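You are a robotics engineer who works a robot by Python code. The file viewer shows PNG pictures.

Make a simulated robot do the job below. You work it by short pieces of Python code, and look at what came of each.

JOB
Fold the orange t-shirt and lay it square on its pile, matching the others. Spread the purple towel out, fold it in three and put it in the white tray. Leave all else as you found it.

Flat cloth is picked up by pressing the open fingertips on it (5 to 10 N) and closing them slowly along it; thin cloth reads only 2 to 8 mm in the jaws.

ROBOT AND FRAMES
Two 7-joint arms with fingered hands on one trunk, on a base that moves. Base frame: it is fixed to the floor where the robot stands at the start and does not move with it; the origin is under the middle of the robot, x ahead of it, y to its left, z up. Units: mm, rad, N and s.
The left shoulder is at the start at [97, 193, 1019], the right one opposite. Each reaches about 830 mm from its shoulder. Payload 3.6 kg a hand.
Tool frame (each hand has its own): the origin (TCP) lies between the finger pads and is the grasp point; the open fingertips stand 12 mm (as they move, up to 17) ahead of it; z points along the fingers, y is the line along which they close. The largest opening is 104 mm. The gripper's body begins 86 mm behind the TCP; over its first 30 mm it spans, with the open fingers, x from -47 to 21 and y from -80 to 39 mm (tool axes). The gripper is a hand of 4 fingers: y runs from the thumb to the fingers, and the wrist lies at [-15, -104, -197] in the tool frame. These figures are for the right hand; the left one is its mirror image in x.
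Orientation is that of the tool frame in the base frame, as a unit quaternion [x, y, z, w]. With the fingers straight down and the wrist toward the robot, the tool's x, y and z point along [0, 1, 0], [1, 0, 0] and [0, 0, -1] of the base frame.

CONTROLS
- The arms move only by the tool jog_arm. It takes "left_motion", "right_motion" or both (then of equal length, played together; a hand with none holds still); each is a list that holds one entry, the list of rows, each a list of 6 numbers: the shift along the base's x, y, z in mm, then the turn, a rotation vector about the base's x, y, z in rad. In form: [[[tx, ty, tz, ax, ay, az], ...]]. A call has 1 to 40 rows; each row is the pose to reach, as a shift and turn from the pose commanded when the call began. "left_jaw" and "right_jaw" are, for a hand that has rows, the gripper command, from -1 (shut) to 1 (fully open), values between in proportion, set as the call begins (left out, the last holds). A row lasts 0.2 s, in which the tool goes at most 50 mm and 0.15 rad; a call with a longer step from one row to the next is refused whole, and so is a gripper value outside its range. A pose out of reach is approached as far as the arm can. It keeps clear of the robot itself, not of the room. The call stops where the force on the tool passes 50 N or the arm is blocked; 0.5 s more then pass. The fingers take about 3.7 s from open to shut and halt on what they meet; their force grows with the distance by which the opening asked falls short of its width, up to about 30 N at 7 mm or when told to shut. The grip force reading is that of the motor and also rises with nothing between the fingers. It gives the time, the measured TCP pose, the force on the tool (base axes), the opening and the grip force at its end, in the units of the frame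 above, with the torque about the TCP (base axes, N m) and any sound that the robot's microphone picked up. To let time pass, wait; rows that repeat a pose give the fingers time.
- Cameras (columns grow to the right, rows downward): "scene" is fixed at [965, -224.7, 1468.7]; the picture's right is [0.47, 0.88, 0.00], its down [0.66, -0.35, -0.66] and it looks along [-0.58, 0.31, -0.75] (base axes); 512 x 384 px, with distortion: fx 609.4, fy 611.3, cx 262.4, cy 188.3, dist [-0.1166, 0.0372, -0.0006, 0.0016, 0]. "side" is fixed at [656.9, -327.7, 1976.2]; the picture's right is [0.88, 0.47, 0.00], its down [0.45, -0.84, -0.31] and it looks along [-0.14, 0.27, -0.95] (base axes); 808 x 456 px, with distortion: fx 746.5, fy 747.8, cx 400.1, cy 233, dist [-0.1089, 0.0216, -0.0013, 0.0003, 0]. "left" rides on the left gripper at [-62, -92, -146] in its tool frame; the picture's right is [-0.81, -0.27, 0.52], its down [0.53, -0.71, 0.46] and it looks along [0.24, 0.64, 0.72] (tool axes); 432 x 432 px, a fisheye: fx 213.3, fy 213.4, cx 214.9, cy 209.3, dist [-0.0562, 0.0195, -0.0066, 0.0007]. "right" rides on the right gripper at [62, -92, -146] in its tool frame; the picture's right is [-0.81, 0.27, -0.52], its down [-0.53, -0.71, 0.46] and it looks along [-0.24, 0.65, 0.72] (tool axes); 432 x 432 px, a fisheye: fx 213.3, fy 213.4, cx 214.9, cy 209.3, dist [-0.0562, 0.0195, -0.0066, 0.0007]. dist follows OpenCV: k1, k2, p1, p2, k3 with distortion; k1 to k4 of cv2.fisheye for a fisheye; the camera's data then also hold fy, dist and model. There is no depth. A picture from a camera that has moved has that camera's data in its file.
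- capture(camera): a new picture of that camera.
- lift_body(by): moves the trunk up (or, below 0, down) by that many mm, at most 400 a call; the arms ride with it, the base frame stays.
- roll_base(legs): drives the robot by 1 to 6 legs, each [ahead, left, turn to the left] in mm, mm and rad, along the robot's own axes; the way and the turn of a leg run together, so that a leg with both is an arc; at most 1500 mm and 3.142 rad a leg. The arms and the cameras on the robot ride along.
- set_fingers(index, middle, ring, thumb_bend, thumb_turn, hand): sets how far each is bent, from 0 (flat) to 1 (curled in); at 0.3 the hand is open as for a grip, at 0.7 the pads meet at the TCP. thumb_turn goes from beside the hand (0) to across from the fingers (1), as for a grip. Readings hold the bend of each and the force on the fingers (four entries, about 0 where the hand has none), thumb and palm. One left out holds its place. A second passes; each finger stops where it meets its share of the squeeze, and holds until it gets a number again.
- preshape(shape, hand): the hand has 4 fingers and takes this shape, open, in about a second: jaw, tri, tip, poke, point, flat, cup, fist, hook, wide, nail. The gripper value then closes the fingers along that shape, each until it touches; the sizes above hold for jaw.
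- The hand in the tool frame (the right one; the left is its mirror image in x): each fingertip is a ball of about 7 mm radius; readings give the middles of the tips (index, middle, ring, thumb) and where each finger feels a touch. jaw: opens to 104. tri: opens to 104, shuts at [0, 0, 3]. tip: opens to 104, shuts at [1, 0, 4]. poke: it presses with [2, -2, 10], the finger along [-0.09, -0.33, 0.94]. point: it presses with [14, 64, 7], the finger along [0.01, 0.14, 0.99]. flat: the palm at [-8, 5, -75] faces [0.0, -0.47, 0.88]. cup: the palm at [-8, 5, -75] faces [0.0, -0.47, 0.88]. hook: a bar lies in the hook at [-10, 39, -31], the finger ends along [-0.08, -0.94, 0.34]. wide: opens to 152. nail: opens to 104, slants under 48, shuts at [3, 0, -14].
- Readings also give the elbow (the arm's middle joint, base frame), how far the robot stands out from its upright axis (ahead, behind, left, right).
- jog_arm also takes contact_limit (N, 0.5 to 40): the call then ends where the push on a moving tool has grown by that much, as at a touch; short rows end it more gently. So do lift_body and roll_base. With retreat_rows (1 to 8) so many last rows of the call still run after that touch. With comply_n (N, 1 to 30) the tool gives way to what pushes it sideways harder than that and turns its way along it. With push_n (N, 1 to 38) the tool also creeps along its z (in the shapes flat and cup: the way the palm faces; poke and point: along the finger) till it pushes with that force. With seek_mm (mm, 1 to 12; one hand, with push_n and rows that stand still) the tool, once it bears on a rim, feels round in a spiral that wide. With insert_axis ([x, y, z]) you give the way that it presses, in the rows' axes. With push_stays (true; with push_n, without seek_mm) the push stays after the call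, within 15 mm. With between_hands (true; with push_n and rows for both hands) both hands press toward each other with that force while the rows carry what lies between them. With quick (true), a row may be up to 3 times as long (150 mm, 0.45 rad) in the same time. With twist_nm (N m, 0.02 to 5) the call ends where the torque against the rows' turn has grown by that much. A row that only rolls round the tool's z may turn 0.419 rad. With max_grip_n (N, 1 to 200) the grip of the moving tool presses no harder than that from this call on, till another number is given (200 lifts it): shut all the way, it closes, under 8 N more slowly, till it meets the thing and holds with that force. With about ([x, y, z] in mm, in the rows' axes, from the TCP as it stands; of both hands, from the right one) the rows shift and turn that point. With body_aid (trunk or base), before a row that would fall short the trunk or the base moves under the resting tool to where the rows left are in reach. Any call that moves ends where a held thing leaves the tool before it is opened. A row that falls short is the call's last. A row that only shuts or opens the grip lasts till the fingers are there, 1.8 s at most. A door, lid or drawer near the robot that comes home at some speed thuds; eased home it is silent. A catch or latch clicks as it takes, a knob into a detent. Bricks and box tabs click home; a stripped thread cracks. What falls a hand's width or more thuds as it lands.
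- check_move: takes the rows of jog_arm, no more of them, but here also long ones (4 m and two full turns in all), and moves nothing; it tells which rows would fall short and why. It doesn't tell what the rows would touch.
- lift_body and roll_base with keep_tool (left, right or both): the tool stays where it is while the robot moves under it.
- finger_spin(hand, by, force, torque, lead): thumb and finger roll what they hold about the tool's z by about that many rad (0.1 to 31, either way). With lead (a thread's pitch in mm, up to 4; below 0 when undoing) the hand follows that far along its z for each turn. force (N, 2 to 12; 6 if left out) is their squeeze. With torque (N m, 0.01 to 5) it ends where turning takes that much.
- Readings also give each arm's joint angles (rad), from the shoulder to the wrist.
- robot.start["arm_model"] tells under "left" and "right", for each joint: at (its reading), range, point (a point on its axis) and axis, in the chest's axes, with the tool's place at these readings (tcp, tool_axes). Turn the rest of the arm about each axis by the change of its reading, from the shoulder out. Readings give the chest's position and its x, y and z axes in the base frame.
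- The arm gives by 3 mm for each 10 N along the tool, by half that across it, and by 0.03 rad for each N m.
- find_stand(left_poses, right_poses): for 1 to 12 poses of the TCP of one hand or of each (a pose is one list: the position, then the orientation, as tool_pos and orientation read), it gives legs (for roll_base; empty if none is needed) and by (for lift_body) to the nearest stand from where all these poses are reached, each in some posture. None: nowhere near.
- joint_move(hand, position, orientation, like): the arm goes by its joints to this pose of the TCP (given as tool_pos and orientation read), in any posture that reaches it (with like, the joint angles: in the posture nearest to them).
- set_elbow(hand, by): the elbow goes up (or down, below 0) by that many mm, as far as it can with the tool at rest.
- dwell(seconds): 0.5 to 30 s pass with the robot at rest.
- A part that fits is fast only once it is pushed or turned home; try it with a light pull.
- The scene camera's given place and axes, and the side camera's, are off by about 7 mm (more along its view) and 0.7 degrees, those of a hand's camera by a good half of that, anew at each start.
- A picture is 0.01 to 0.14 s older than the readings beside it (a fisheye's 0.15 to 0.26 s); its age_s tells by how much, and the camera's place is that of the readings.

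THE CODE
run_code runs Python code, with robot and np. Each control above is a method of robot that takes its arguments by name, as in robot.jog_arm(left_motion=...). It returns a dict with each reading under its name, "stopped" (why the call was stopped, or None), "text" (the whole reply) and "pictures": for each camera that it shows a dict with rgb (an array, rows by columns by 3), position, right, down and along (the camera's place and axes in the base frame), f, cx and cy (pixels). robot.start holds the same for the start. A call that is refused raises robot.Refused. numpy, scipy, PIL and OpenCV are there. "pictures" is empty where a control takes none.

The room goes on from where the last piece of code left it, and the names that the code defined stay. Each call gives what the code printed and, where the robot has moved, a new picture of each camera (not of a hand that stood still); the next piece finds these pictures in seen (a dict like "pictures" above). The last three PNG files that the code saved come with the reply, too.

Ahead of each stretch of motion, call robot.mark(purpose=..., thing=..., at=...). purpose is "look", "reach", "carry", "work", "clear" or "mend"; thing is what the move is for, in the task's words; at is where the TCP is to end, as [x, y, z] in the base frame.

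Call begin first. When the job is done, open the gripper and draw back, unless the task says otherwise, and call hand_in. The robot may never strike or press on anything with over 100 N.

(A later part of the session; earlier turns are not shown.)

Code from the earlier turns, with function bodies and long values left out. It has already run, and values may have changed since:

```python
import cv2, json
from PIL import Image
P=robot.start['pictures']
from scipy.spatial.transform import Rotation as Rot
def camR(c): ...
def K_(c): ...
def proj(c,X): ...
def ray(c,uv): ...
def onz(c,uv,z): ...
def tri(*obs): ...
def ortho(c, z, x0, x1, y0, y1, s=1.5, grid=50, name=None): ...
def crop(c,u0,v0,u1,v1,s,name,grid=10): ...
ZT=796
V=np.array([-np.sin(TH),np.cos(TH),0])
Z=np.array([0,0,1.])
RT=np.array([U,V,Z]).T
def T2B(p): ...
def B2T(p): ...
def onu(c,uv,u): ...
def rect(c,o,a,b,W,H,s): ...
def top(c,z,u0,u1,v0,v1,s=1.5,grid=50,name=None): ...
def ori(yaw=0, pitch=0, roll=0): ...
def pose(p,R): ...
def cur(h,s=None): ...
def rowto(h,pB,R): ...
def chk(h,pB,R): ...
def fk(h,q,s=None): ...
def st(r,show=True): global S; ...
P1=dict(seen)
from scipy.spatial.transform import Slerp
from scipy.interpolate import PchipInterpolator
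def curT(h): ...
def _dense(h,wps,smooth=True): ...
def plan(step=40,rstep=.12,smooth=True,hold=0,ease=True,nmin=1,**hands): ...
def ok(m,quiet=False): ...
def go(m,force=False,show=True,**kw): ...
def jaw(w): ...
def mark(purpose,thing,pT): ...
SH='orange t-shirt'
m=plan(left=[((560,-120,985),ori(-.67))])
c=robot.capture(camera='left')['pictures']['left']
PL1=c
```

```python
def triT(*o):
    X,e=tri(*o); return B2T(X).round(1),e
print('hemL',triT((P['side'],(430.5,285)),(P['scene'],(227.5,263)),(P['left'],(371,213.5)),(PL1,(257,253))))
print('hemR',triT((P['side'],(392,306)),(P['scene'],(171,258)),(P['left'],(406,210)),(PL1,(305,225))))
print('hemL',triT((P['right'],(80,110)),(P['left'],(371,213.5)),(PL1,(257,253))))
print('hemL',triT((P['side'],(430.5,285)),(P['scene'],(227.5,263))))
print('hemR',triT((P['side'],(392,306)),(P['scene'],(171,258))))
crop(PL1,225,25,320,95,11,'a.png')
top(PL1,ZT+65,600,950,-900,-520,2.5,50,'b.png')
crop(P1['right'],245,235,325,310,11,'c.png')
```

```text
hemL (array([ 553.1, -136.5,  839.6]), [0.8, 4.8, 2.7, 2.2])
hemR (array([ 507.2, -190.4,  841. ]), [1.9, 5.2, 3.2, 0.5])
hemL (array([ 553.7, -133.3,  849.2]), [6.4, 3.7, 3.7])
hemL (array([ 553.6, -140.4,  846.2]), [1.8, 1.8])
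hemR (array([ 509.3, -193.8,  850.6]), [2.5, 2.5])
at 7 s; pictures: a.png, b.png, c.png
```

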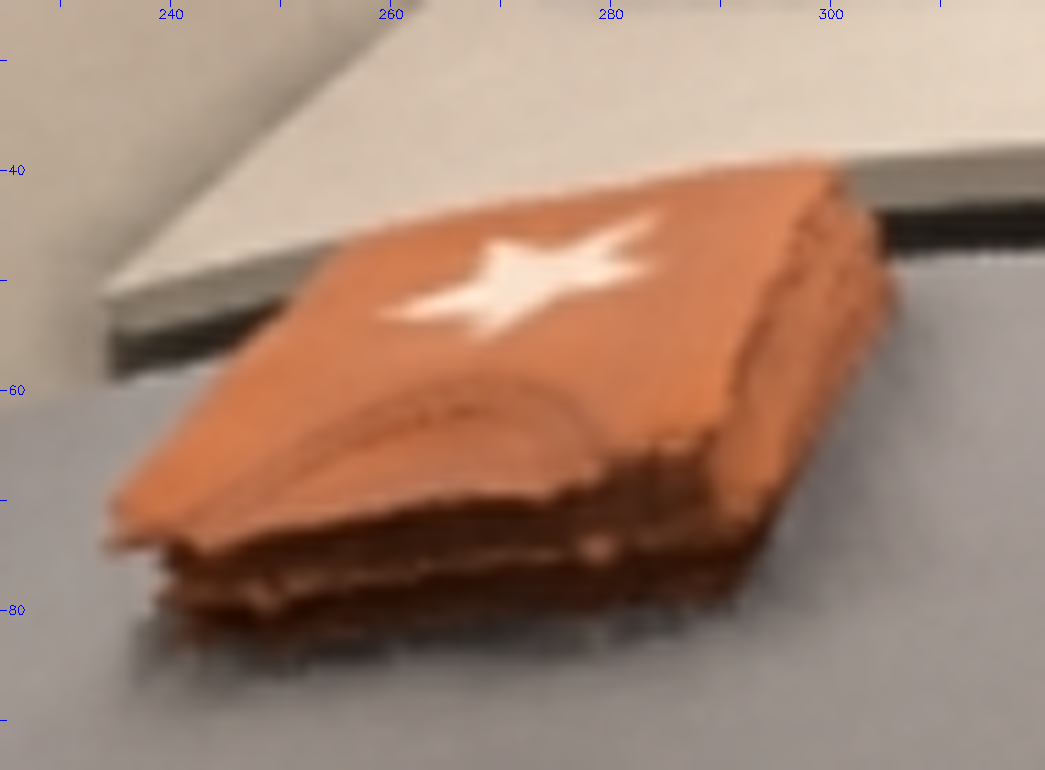

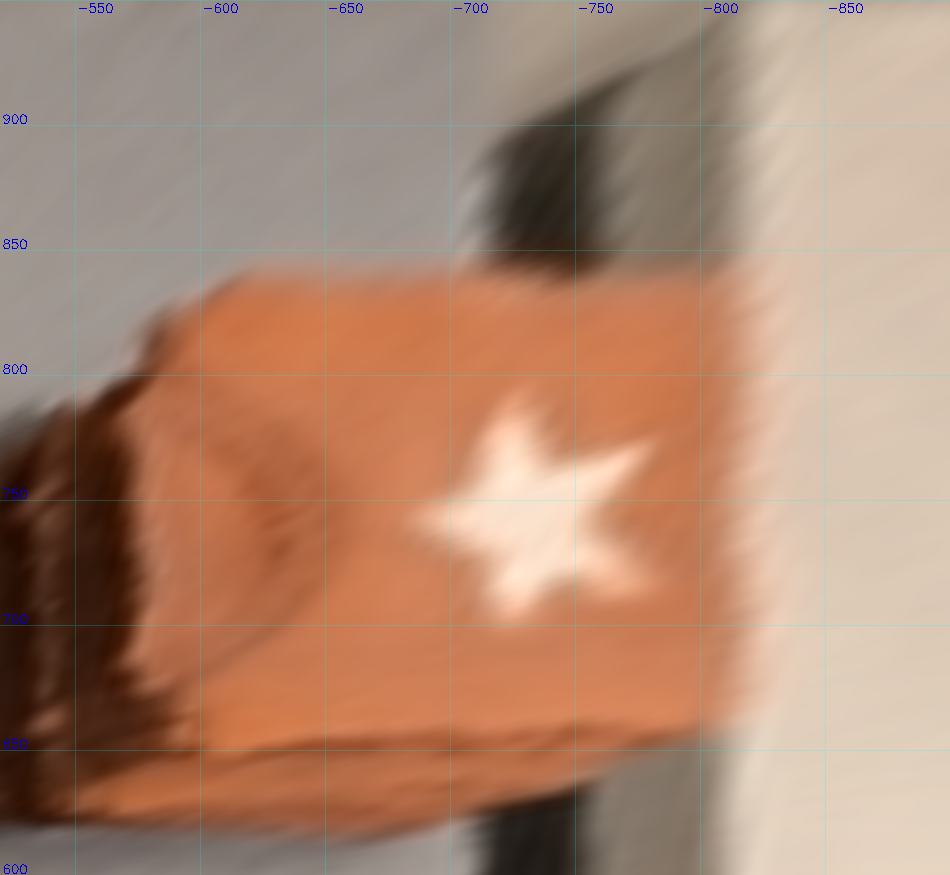

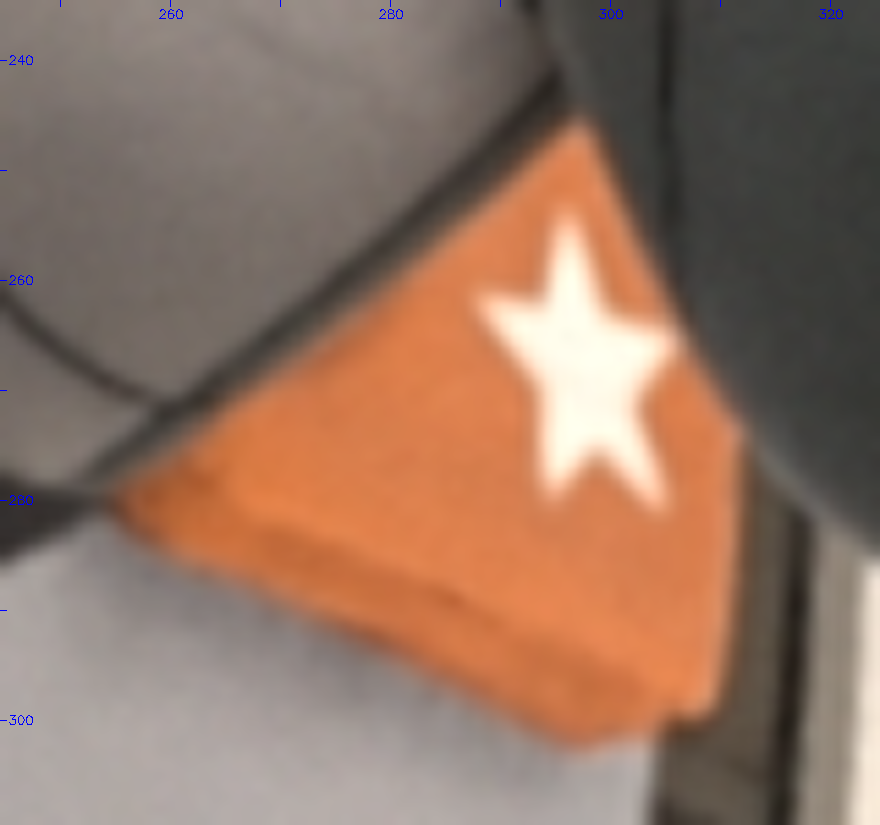

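```python
Rg=ori(-.71,.45)
g=np.array([530,-185,842.])
zT=lambda R: RT.T@R[:,2]
mark('reach',SH,g)
go(plan(step=30,left=[(g-55*zT(Rg)+[0,0,8],Rg),(g,Rg)]),left_jaw=jaw(60))
c=robot.capture(camera='left')['pictures']['left']
crop(c,150,130,380,360,5,'a.png')
```

```text
left T [ 529.8 -184.7  842. ] F [-0.3  0.3  0.6] w 62.1 g 0.1 ff [0.1, 0.0, 0.1, 0.0, 0.0, 0.0]
right T [ 515.6 -346.7 1114.2] F [-0.  -0.3 -0.1] w 103.7 g 0.0 ff [0.2, 0.0, 0.0, 0.0, 0.0, 0.1]
t 8.6 base [103.3, 14.8, 0.141] chest [155.1, 21.4, 1172.7] [-397.0, 140.0]
at 9 s; pictures: scene, left, side, a.png
```

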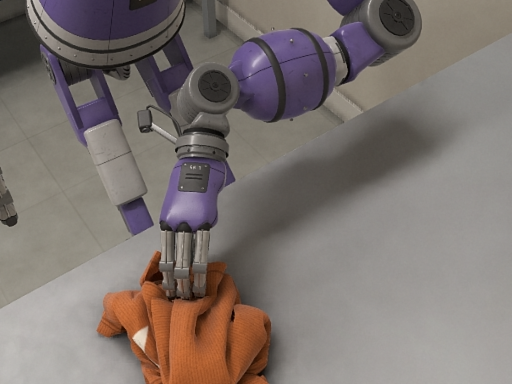

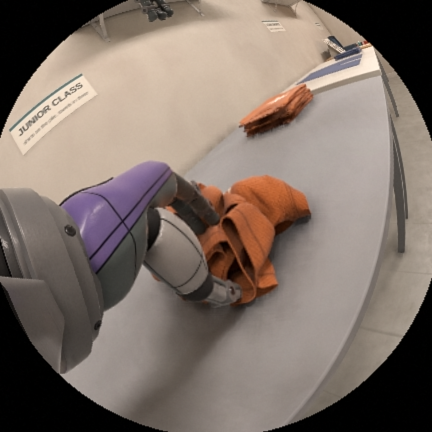

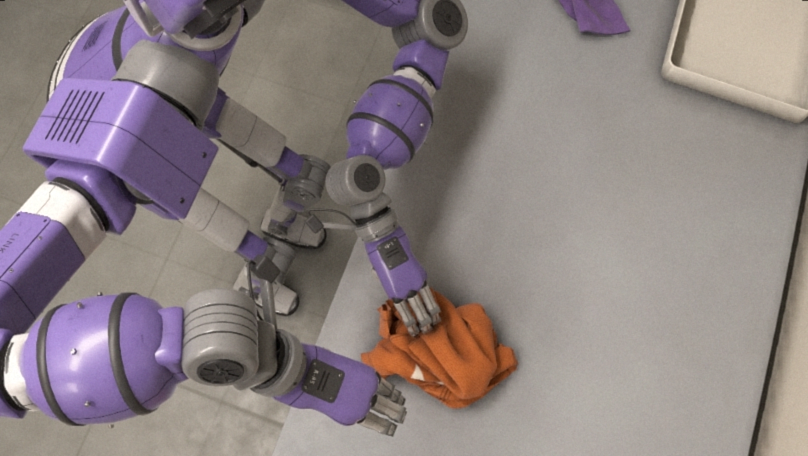

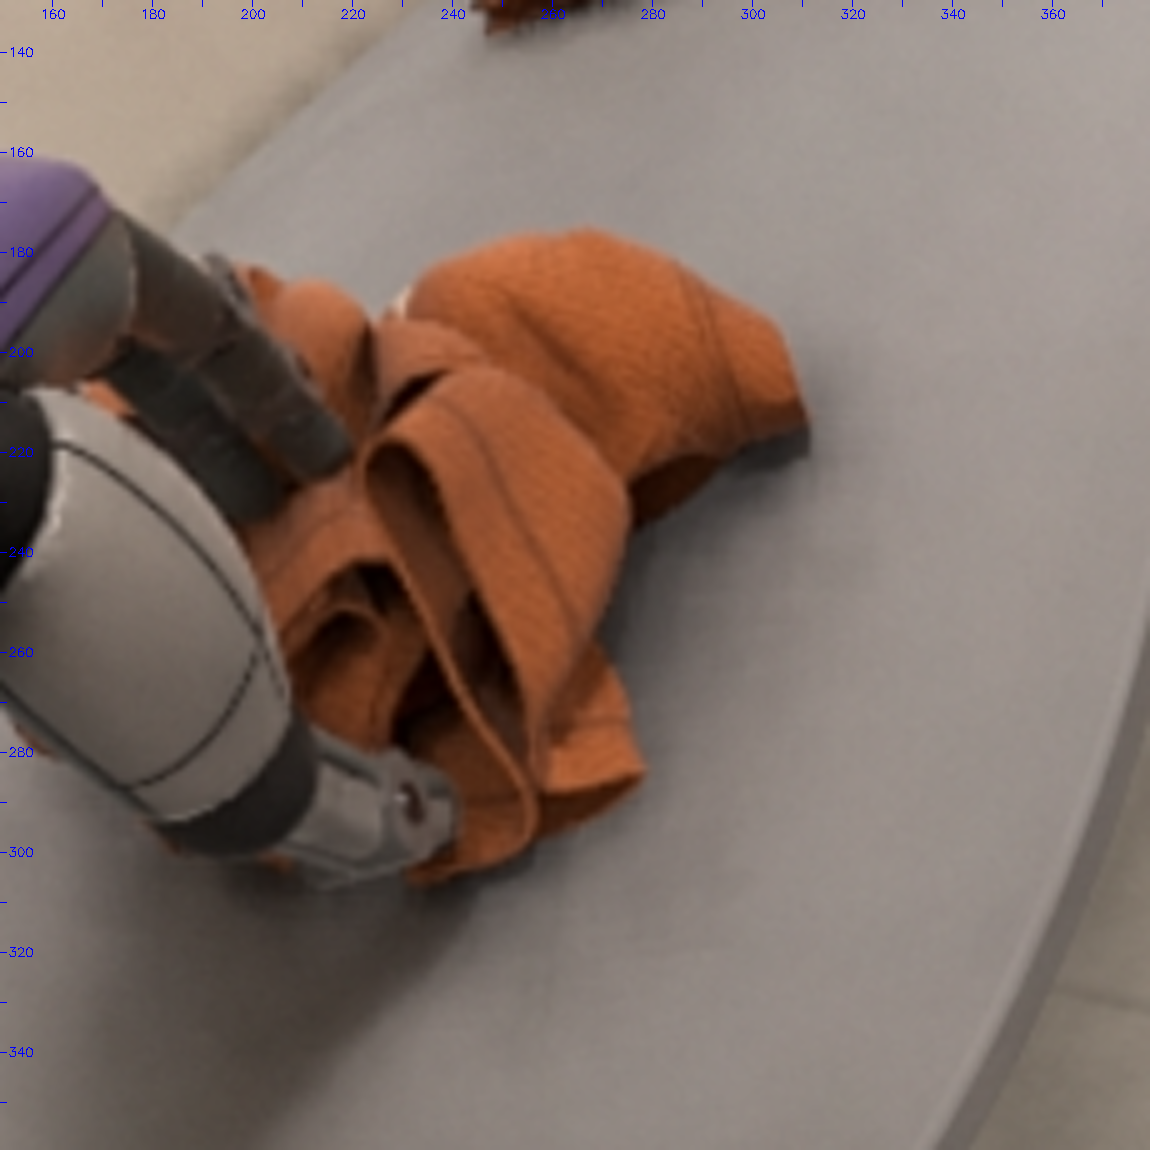

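```python
Z6=[0.,0,0,0,0,0]
r=st(robot.jog_arm(left_motion=[[Z6]*4],left_jaw=-1))
print(r['left_fingertips'],r['left_bend'])
c=robot.capture(camera='left')['pictures']['left']
crop(c,150,130,380,360,4,'a.png')
```

```text
left T [ 529.9 -184.9  842.6] F [ 1.  -0.3  0.6] w 0.0 g 30.3 ff [0.0, 0.0, 0.1, 0.0, 0.0, 0.0]
right T [ 515.5 -346.8 1114.4] F [-0.  -0.1 -0.1] w 103.7 g 0.0 ff [0.0, 0.0, 0.0, 0.0, 0.1, 0.0]
t 12.5 base [103.3, 14.8, 0.141] chest [155.1, 21.3, 1172.7] [-397.0, 140.0]
[[-6.7, 2.0, 4.3], [11.5, 2.1, 3.6], [28.4, 0.0, 0.1], [1.4, -7.6, 2.5]] [0.7, 0.71, 0.72, 0.7, 1.0]
at 13 s; pictures: scene, left, side, a.png
```

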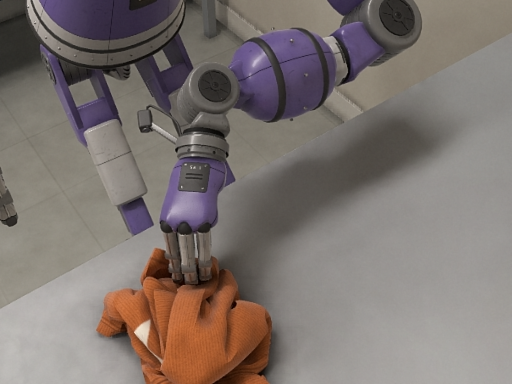

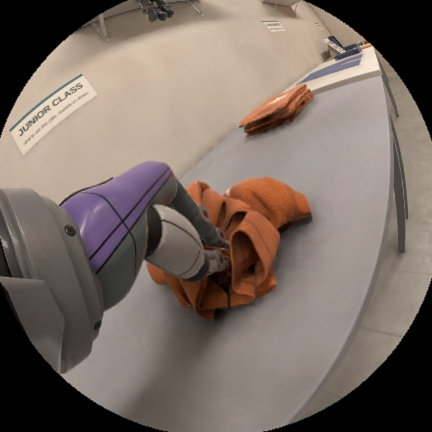

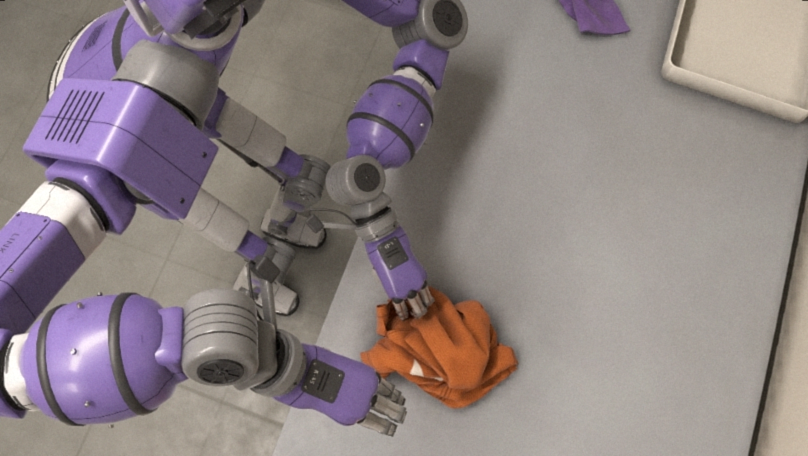

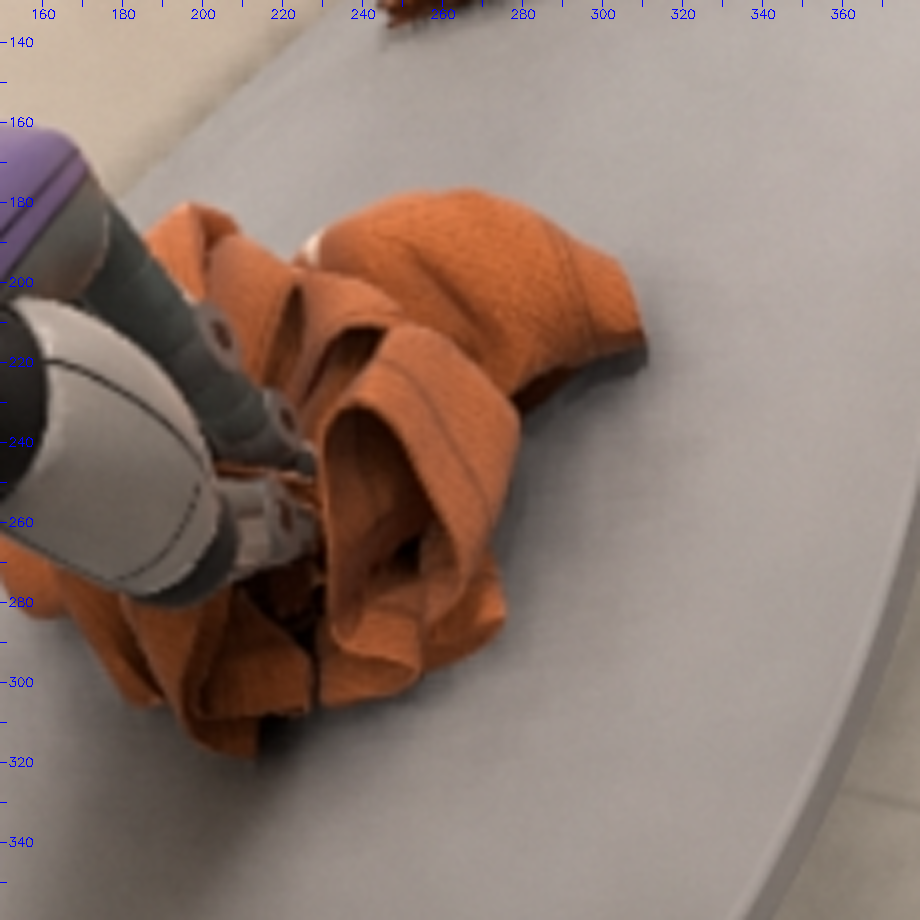

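```python
mark('work',SH,(640,-40,1130))
go(plan(step=35,left=[((560,-165,960),ori(-.71,.45)),((640,-40,1130),ori(-.71,.5))]))
```

```text
left T [ 640.6  -39.6 1130.3] F [ 0.3 -0.  -0.2] w 0.0 g 29.6 ff [0.0, 0.1, 0.0, 0.0, 0.0, 0.0]
right T [ 515.6 -346.8 1114.3] F [-0.1 -0.1 -0.1] w 103.7 g 0.0 ff [0.0, 0.1, 0.0, 0.0, 0.0, 0.1]
t 15.7 base [103.3, 14.8, 0.141] chest [155.1, 21.3, 1173.1] [-397.0, 140.0]
at 16 s; pictures: scene, left, side
```

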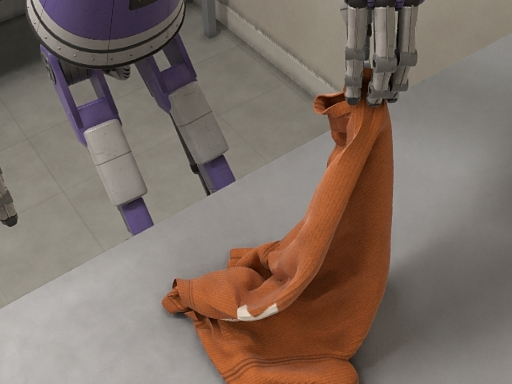

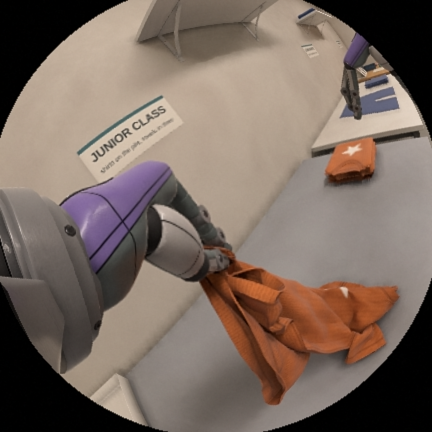

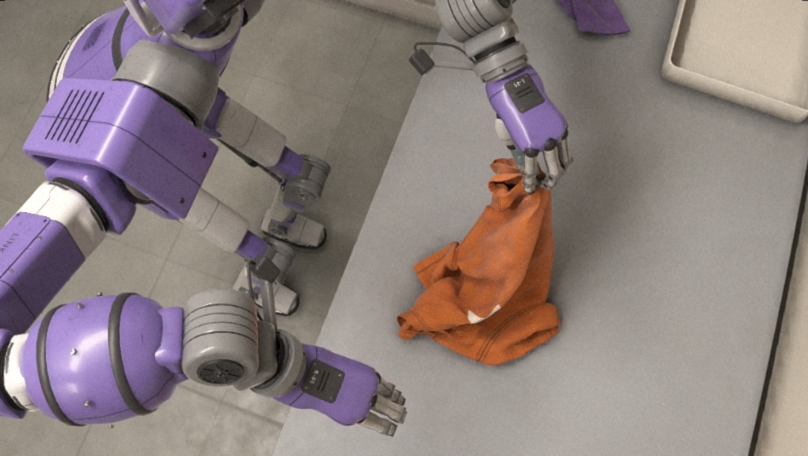

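```python
def caps(*names):
    return {n:robot.capture(camera=n)['pictures'][n] for n in (names or ('scene','side','left','right'))}
C=caps()
crop(C['scene'],150,60,410,384,4,'a.png')
crop(C['left'],190,230,410,415,6,'b.png')
a=crop(C['right'],0,30,230,290,4,None); b=crop(C['side'],385,130,585,390,4,None)
Image.fromarray(np.hstack([a,b])).save('c.png')
```

```text
at 18 s; pictures: a.png, b.png, c.png
```

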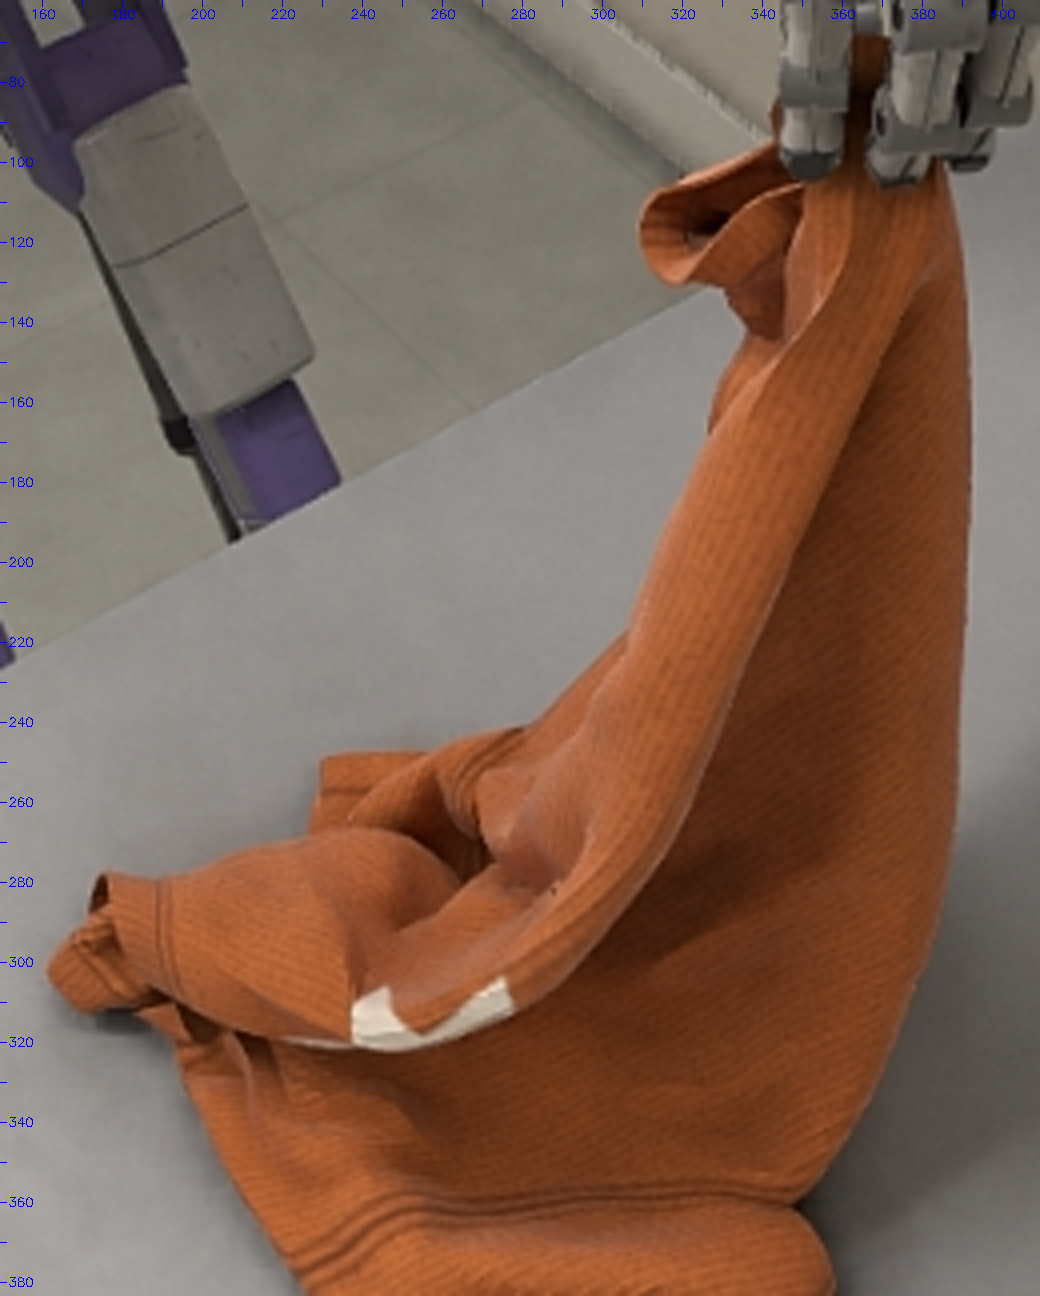

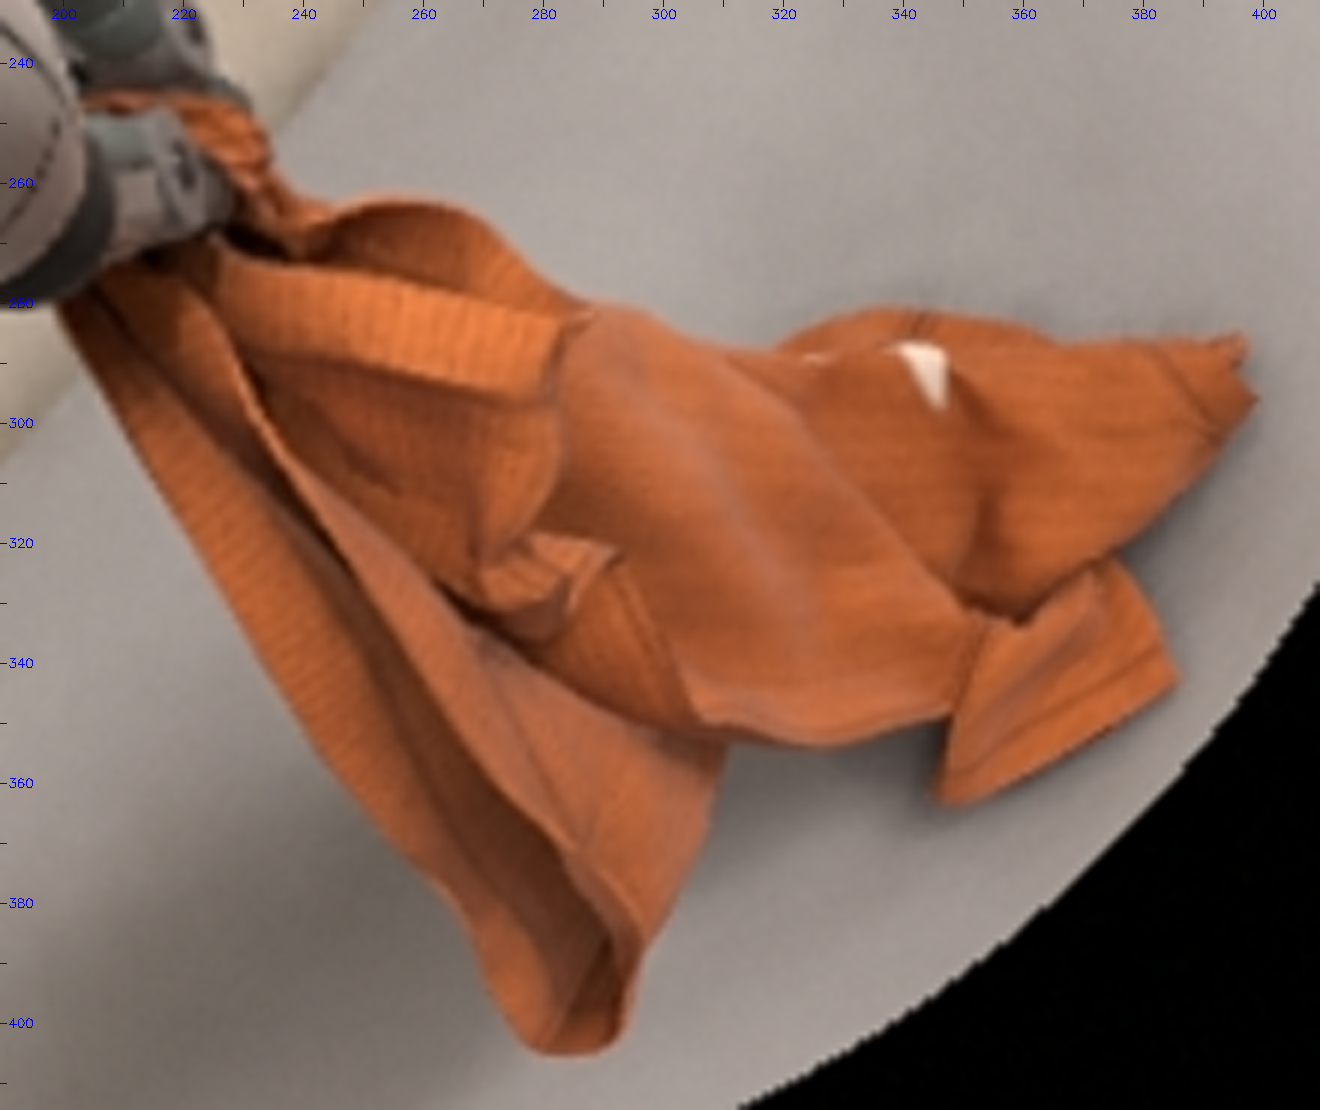

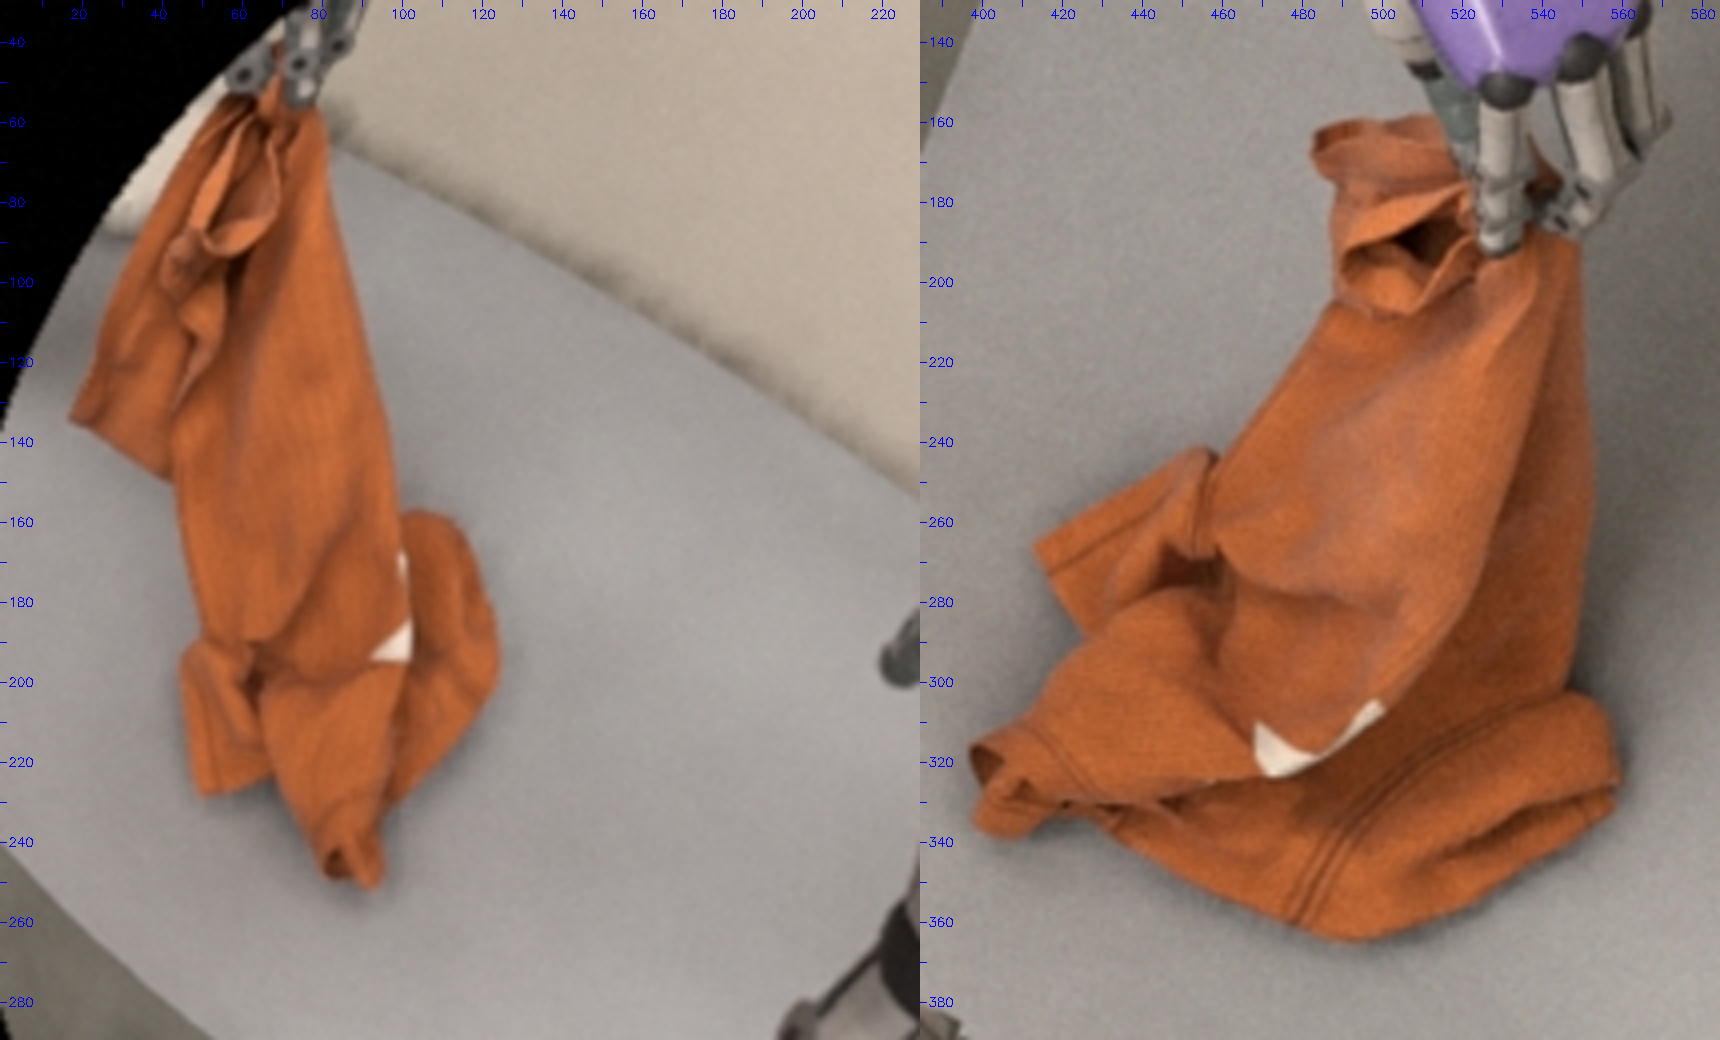

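```python
mark('work',SH,(640,-100,1340))
go(plan(step=40,left=[((640,-100,1340),ori(-.9,.75))]))
C=caps()
crop(C['scene'],150,0,450,384,3,'a.png')
Image.fromarray(cv2.resize(C['right']['rgb'],None,fx=3,fy=3,interpolation=cv2.INTER_CUBIC)).save('b.png')
crop(C['left'],170,220,400,432,5,'c.png')
```

```text
left T [ 640.2 -100.2 1339.4] F [-0.1 -0.3 -0.8] w 0.0 g 29.6 ff [0.1, 0.0, 0.0, 0.1, 0.0, 0.0]
right T [ 515.6 -346.7 1114.4] F [-0.  -0.2  0. ] w 103.7 g 0.2 ff [0.0, 0.0, 0.0, 0.1, 0.1, 0.0]
t 20.4 base [103.3, 14.8, 0.141] chest [155.1, 21.5, 1172.6] [-397.0, 140.0]
at 21 s; pictures: scene, left, side, a.png, b.png, c.png
```

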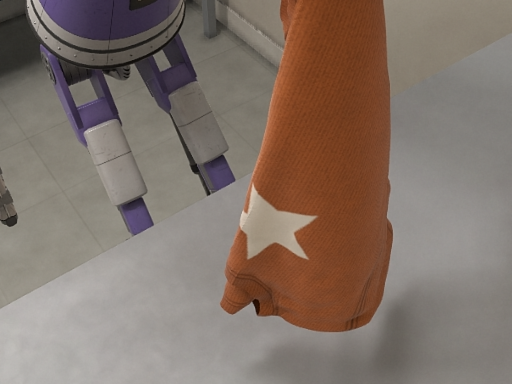

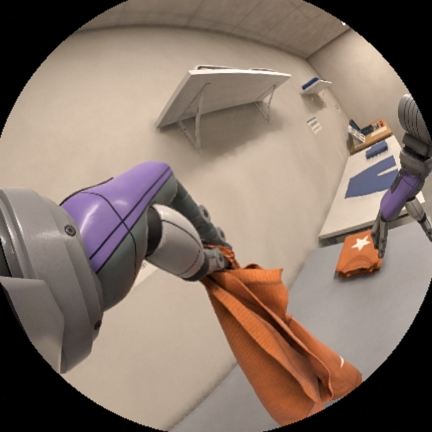

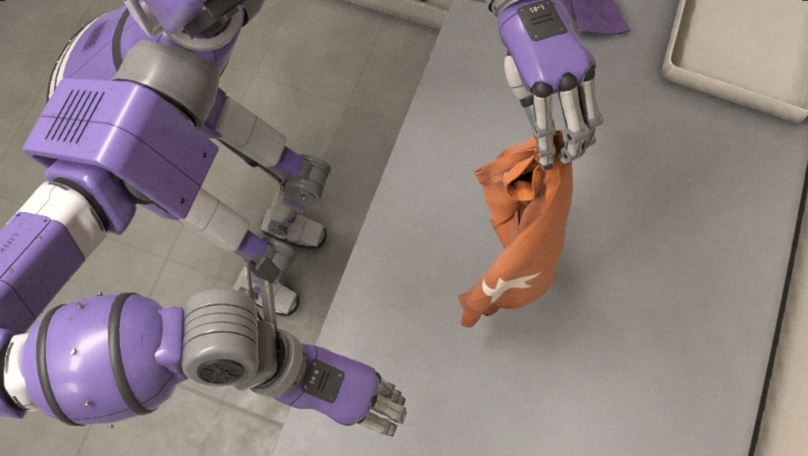

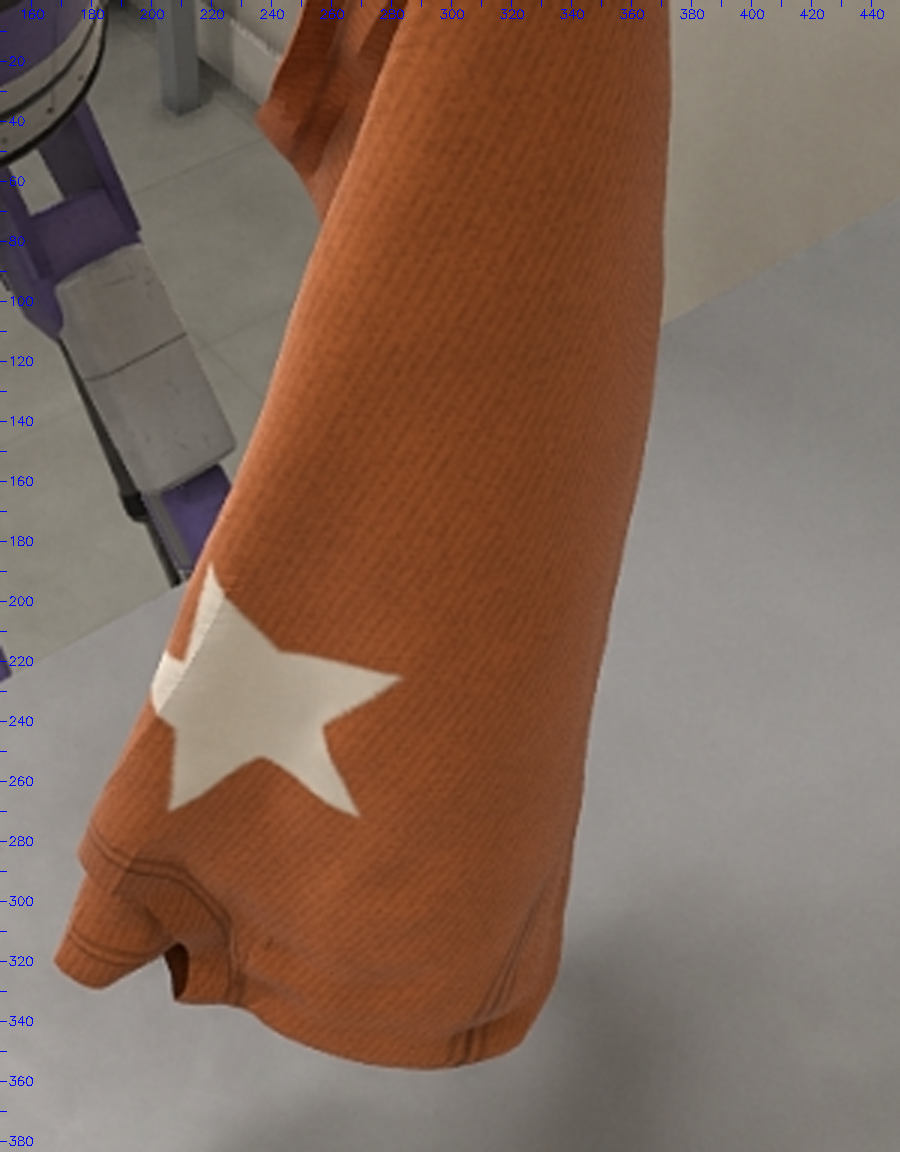

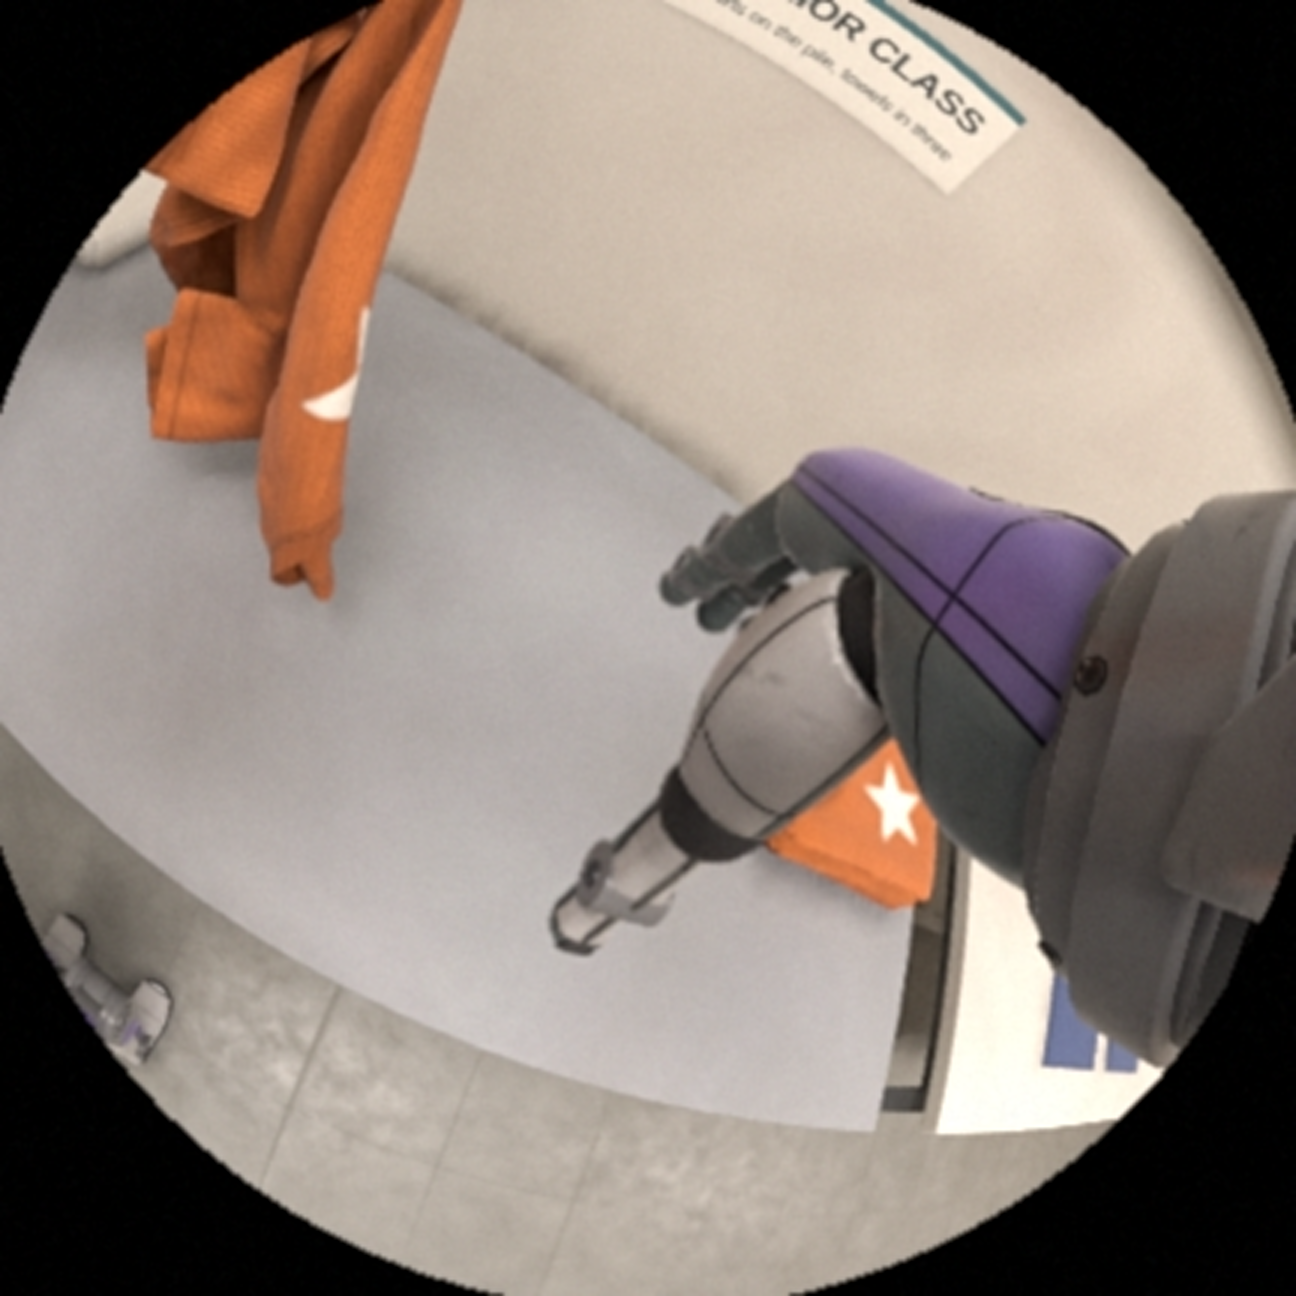

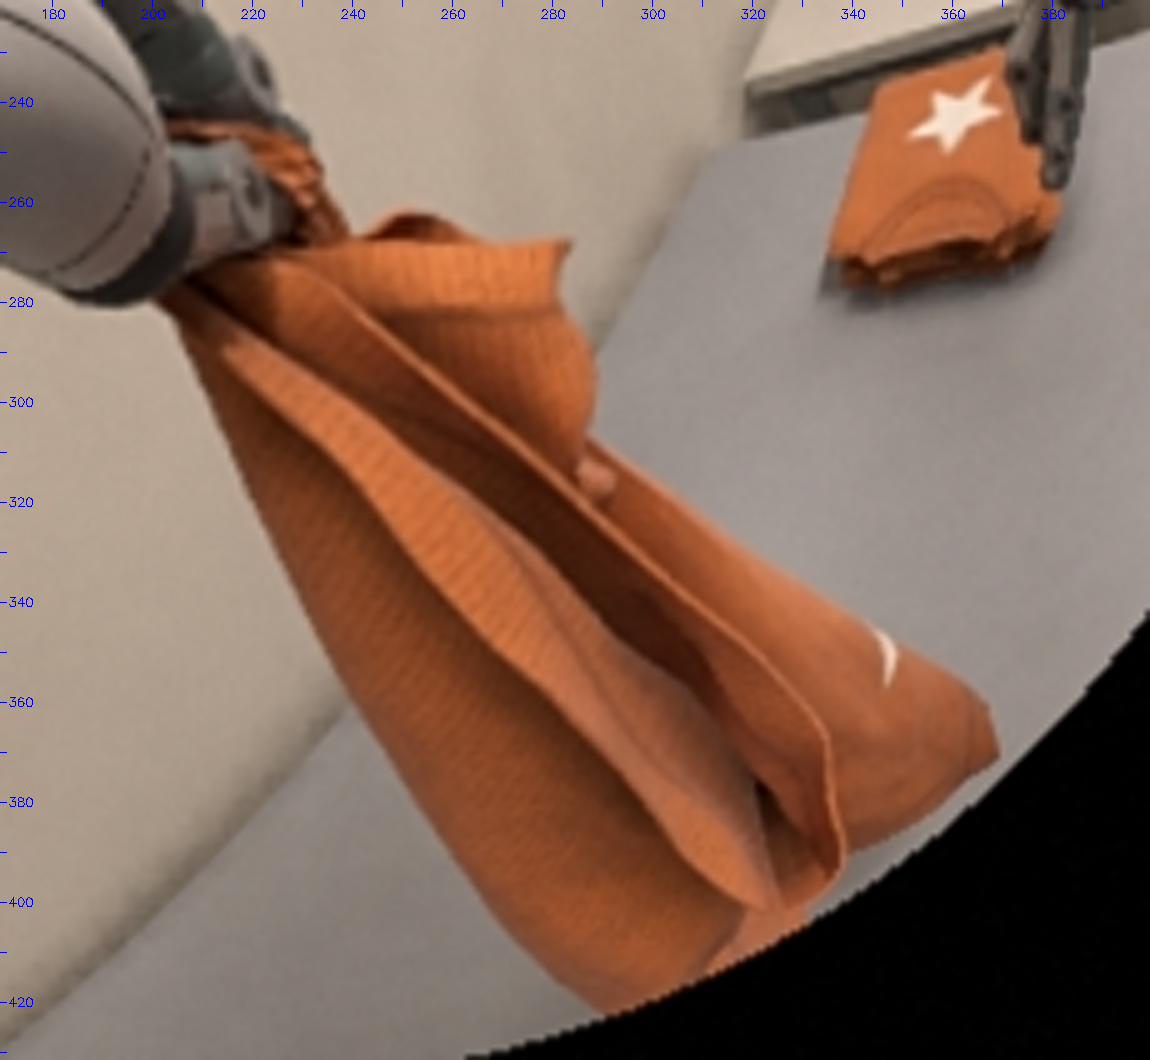

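```python
a=crop(C['side'],440,120,600,340,5,None); b=crop(C['right'],30,30,150,213,6,None)
H=min(a.shape[0],b.shape[0]); Image.fromarray(np.hstack([a[:H],b[:H]])).save('a.png')
crop(C['scene'],210,160,410,345,6,'b.png')
top(C['left'],ZT+55,600,950,-900,-520,2.5,50,'c.png')
print('collar tip',triT((C['scene'],(226,314)),(C['side'],(467,326)),(C['right'],(108,199))))
print('star tip',triT((C['scene'],(317,216)),(C['side'],(542,273))))
print('star top',triT((C['scene'],(249,260)),(C['side'],(493,303))))
for z in (820,840,860,880): print(z,B2T(onz(C['scene'],(352,328),z)).round(),proj(C['right'],onz(C['scene'],(352,328),z)).round(),proj(C['side'],onz(C['scene'],(352,328),z)).round())
```

```text
collar tip (array([ 628.2, -190.9,  880. ]), [1.8, 3.5, 1.8])
star tip (array([ 691. , -131.2, 1069. ]), [0.5, 0.5])
star top (array([ 647.7, -170.6,  988.7]), [2.2, 2.2])
820 [702. -65. 820.] [ 84. 164.] [532. 278.]
840 [709. -74. 840.] [ 89. 159.] [537. 281.]
860 [716. -83. 860.] [ 93. 154.] [542. 285.]
880 [723. -92. 880.] [ 99. 149.] [547. 289.]
at 21 s; pictures: a.png, b.png, c.png
```

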